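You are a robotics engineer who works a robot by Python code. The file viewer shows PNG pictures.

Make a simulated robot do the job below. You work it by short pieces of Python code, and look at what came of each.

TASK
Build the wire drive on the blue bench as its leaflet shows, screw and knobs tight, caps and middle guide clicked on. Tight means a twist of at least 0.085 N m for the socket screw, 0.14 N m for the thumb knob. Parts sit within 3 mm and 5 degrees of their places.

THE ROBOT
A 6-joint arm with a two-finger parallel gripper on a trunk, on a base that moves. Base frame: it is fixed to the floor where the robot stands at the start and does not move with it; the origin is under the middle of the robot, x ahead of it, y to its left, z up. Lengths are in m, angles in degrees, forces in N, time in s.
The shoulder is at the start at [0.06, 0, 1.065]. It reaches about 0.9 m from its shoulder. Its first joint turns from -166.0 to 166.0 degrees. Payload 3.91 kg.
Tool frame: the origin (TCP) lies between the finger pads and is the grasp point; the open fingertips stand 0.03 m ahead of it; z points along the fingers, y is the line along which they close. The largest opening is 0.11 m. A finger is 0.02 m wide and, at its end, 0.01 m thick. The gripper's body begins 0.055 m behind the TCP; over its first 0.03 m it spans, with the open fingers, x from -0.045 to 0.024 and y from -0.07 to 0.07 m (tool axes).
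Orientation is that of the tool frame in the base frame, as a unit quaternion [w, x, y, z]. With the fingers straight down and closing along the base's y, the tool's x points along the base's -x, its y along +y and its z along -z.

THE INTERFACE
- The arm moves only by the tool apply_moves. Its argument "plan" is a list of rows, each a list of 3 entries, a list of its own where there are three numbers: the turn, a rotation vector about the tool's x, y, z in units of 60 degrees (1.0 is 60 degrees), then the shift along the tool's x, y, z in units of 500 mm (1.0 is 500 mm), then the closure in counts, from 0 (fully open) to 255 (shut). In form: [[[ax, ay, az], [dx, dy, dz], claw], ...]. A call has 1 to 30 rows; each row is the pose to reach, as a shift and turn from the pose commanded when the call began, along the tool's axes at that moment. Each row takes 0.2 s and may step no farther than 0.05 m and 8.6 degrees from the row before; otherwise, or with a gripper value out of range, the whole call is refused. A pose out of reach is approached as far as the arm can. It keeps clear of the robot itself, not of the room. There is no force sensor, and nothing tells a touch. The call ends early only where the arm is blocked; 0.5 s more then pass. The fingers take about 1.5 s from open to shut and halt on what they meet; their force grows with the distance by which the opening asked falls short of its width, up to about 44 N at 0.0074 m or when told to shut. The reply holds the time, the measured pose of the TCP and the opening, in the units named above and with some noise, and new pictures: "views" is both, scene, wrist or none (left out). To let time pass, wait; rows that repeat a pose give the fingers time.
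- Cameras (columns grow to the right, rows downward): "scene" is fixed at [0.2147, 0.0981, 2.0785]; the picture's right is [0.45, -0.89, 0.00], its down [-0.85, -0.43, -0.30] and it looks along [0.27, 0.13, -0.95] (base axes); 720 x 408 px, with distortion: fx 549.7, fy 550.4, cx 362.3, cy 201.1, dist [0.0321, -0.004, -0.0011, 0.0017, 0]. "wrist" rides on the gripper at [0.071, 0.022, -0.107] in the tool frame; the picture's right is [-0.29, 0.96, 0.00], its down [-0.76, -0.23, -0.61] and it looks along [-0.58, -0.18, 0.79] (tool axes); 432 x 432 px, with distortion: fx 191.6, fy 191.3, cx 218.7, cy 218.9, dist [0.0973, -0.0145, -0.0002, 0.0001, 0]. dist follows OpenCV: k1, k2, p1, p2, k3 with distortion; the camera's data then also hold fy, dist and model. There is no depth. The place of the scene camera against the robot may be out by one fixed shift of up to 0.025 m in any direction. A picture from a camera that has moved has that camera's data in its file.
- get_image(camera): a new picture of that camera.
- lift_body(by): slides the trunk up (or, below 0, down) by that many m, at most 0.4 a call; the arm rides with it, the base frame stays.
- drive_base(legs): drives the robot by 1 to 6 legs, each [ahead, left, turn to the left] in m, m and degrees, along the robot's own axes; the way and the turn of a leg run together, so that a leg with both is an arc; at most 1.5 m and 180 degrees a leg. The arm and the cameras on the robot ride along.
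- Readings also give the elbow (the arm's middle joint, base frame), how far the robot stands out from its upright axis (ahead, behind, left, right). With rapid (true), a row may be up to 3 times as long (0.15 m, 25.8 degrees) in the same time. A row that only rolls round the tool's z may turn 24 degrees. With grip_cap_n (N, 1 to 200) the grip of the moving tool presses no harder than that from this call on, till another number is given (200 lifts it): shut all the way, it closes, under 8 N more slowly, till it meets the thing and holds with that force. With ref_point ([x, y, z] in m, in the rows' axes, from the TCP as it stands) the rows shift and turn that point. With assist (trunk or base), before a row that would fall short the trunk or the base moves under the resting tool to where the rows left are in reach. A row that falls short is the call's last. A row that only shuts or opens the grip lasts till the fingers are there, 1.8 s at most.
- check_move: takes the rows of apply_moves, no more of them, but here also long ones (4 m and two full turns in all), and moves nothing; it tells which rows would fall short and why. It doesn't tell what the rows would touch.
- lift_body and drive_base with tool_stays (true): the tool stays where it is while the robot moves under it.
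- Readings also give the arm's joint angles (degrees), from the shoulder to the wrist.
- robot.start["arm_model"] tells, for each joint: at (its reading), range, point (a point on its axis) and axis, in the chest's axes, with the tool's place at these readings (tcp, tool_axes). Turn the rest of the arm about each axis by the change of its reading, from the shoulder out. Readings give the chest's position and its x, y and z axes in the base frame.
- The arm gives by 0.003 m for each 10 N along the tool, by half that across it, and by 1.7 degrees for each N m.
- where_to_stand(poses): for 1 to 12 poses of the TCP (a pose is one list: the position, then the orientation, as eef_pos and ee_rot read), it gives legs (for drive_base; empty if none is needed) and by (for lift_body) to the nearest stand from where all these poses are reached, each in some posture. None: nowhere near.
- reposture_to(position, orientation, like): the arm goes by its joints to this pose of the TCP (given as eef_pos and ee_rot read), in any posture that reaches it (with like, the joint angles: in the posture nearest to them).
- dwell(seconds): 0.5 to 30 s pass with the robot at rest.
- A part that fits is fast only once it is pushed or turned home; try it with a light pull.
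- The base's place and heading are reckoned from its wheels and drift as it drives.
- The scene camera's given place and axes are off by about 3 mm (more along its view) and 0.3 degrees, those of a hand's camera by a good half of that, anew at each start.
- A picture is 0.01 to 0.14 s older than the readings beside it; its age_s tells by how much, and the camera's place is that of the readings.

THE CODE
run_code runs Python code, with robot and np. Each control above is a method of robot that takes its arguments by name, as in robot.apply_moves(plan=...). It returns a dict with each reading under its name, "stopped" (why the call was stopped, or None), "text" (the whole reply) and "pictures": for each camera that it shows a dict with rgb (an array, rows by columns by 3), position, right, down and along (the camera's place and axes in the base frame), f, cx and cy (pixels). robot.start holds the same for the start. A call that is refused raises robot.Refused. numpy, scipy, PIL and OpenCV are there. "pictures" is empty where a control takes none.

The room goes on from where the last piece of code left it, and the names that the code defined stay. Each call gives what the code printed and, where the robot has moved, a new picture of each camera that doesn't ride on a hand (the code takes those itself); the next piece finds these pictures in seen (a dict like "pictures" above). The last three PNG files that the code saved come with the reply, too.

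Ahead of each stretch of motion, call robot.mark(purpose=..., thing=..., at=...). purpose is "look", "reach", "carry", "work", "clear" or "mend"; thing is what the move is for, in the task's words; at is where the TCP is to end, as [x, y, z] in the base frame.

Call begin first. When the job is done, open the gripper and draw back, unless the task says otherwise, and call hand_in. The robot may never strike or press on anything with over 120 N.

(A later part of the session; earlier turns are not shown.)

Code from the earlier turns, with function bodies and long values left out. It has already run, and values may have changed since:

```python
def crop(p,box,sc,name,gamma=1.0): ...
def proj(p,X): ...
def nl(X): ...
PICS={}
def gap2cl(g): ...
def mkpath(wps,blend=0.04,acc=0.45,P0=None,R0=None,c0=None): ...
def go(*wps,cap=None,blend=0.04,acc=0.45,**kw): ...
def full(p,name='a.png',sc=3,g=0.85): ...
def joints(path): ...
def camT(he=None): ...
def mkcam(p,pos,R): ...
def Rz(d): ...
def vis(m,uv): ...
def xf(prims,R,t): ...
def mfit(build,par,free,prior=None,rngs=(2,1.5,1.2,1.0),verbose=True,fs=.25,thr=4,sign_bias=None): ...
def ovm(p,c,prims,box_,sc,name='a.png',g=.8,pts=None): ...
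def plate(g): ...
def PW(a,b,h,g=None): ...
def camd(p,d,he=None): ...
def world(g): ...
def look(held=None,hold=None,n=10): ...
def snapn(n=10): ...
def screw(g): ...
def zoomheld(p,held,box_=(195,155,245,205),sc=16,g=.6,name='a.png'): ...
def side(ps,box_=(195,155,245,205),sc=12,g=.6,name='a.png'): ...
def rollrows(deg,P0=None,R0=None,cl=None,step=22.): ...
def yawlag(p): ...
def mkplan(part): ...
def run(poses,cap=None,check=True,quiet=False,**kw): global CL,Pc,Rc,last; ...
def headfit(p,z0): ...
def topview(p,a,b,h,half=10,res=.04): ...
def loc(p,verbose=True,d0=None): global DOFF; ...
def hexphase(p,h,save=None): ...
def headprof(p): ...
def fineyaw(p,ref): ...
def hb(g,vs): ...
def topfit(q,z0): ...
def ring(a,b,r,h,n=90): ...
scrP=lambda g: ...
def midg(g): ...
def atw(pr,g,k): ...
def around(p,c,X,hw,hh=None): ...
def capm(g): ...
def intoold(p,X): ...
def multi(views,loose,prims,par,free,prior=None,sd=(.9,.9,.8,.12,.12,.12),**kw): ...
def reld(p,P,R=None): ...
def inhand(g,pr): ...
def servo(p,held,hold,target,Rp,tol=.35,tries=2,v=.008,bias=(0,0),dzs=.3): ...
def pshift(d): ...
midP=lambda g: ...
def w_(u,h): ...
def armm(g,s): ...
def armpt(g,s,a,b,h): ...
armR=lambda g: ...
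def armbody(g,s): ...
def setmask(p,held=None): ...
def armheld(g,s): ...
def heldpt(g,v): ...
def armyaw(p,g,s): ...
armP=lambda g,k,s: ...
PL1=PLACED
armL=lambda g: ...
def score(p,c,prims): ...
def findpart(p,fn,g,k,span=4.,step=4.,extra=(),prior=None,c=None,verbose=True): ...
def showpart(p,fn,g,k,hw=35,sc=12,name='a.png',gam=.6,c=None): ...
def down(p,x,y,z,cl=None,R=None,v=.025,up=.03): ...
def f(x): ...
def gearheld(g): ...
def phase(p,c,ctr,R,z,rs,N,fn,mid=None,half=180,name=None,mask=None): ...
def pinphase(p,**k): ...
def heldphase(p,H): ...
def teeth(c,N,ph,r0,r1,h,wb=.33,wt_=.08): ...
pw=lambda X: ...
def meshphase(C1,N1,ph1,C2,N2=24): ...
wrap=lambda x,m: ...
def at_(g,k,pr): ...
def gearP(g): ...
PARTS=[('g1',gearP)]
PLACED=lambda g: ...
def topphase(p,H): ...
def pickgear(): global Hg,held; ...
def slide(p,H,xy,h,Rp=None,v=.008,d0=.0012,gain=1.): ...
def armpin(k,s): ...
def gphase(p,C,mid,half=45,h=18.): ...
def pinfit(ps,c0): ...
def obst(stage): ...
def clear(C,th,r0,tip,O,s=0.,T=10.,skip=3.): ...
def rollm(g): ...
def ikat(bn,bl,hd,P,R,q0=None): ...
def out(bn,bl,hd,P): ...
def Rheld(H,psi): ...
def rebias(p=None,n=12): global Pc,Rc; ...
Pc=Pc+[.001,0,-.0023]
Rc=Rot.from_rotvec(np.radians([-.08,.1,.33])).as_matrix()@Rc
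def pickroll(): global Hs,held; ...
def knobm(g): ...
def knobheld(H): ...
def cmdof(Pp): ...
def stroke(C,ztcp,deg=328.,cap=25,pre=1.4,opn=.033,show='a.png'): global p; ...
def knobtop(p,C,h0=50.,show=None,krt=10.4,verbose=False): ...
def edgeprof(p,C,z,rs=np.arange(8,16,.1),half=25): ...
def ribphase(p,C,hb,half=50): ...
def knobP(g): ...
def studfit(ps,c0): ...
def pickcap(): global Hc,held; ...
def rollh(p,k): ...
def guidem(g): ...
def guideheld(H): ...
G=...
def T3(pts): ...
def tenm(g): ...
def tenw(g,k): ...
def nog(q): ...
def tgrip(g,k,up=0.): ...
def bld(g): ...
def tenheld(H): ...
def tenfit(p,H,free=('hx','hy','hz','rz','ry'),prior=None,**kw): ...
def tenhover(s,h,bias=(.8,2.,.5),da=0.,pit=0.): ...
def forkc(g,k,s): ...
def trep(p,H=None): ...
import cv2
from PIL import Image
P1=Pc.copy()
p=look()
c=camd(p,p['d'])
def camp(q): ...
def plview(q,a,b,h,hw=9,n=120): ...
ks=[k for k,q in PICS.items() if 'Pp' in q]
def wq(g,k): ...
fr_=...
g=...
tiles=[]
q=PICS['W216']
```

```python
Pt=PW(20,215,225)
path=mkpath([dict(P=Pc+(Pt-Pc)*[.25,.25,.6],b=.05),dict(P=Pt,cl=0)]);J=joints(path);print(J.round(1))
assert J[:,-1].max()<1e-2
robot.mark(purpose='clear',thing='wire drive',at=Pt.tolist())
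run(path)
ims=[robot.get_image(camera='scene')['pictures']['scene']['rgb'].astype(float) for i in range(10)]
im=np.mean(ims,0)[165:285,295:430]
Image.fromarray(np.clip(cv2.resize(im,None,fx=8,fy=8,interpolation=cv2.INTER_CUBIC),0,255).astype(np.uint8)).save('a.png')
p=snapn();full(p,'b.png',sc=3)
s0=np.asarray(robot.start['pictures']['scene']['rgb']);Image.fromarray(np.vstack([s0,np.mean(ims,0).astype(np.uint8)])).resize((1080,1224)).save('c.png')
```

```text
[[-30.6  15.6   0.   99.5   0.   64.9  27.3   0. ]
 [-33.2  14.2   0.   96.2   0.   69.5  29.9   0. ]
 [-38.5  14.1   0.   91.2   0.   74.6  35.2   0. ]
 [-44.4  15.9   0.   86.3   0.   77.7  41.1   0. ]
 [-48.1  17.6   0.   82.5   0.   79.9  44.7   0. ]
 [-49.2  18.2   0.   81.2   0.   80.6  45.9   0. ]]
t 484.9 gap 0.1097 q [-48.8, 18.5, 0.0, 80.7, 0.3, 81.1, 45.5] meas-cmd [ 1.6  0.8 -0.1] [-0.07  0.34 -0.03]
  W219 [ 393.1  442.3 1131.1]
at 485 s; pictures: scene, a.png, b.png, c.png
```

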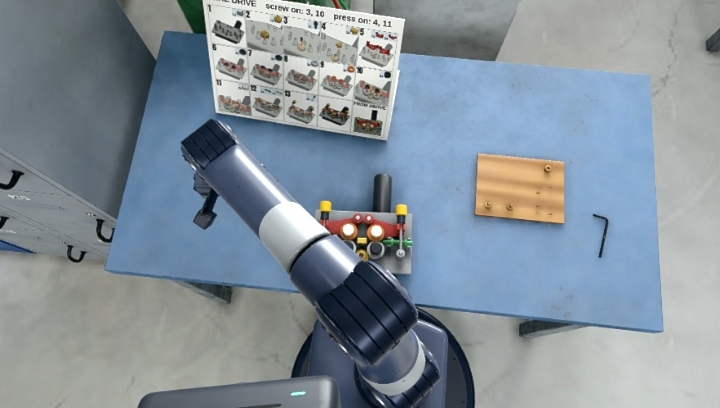

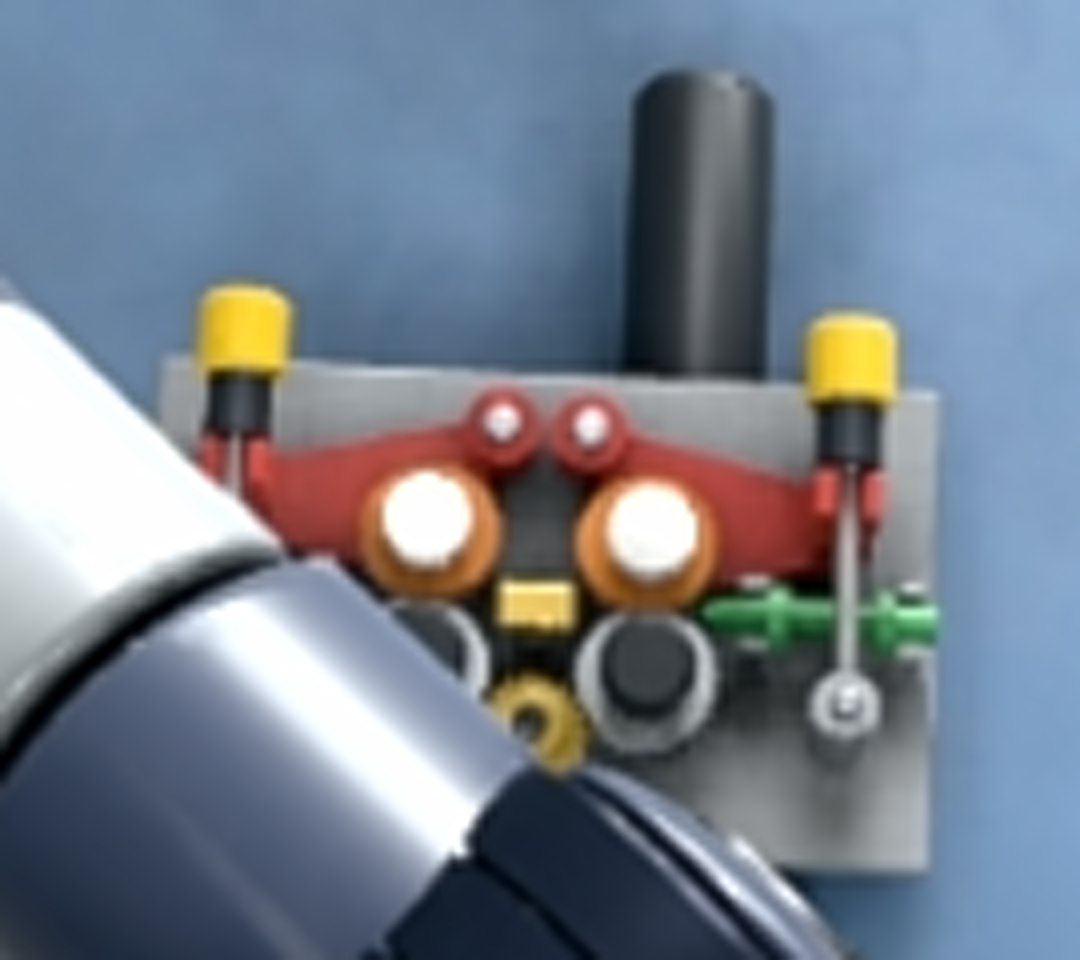

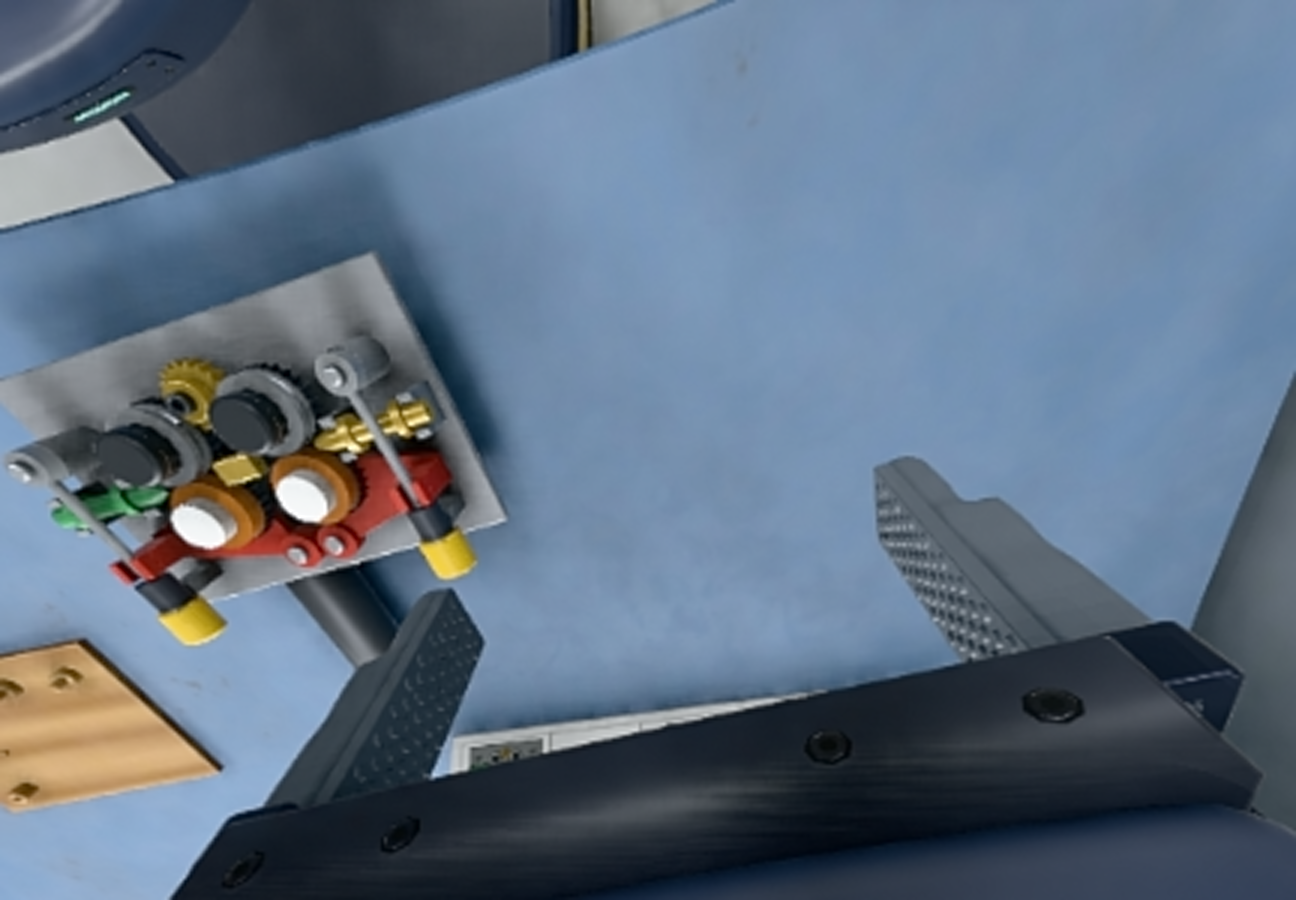

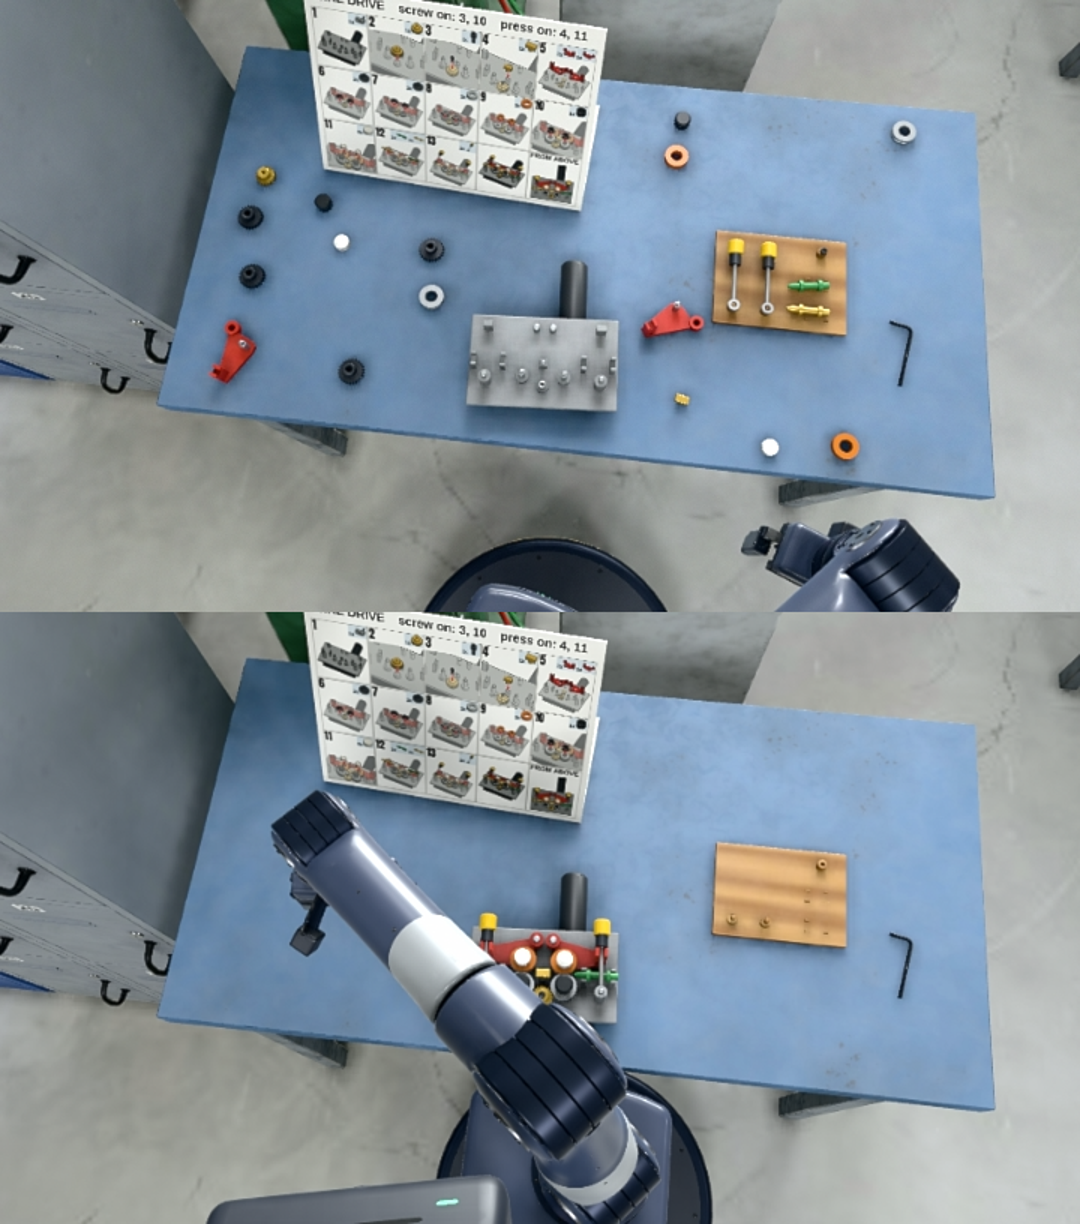

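```python
setmask(p,None);loc(p)
QS=[PICS['W218'],p]
g=mfit(lambda g:[(q,camd(q,q['d']),world(g)) for q in QS],G,['n2a','n2b','n2h','n2ya','n1a','n1b','n1h','u2a','u2b','u2h'],rngs=(1.5,1.2,1.0))
ovm(p,camd(p,p['d']),world(g),(0,80,180,225),7,'a.png')
```

```text
loc n 2694 mad 0.22 d [ 0.1  2.5 -1.6 -0.5 -0.1  0. ] | tool [ 22.51 218.37 223.59] yaw -0.07 zaxis(deg) [-0.53 -0.42]
n 5405 mad 0.148 n2a=-30.75(0.04) n2b=82.54(0.05) n2h=35.84(0.15) n2ya=-0.01(0.05) n1a=-31.35(0.05) n1b=-82.04(0.23) n1h=35.94(0.25) u2a=-5.15(0.05) u2b=78.50(0.06) u2h=23.87(0.26)
at 485 s; pictures: a.png
```

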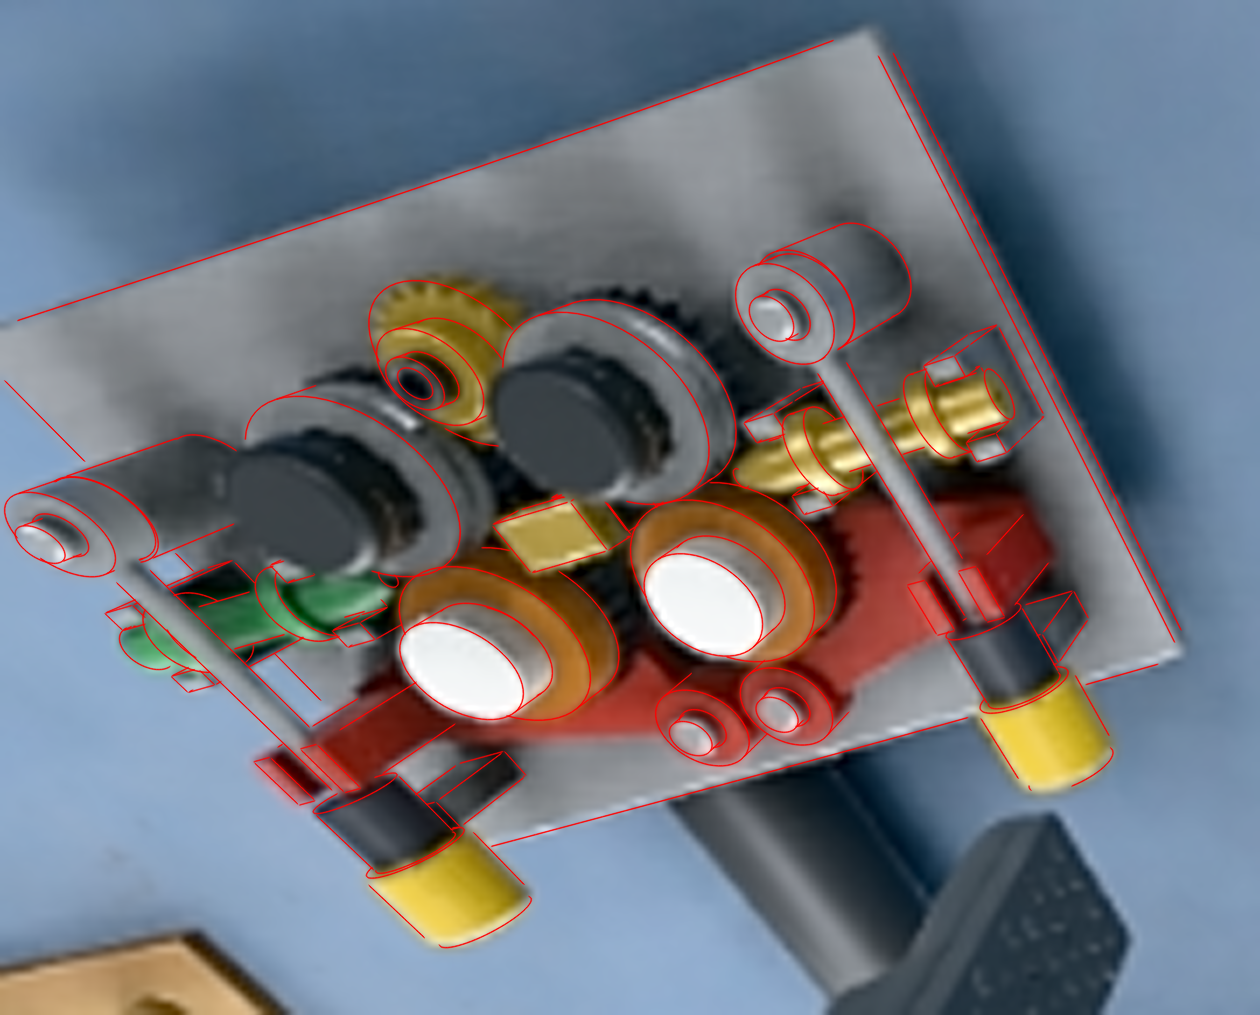

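Request:
hand_in()

```text
Handed in.
```

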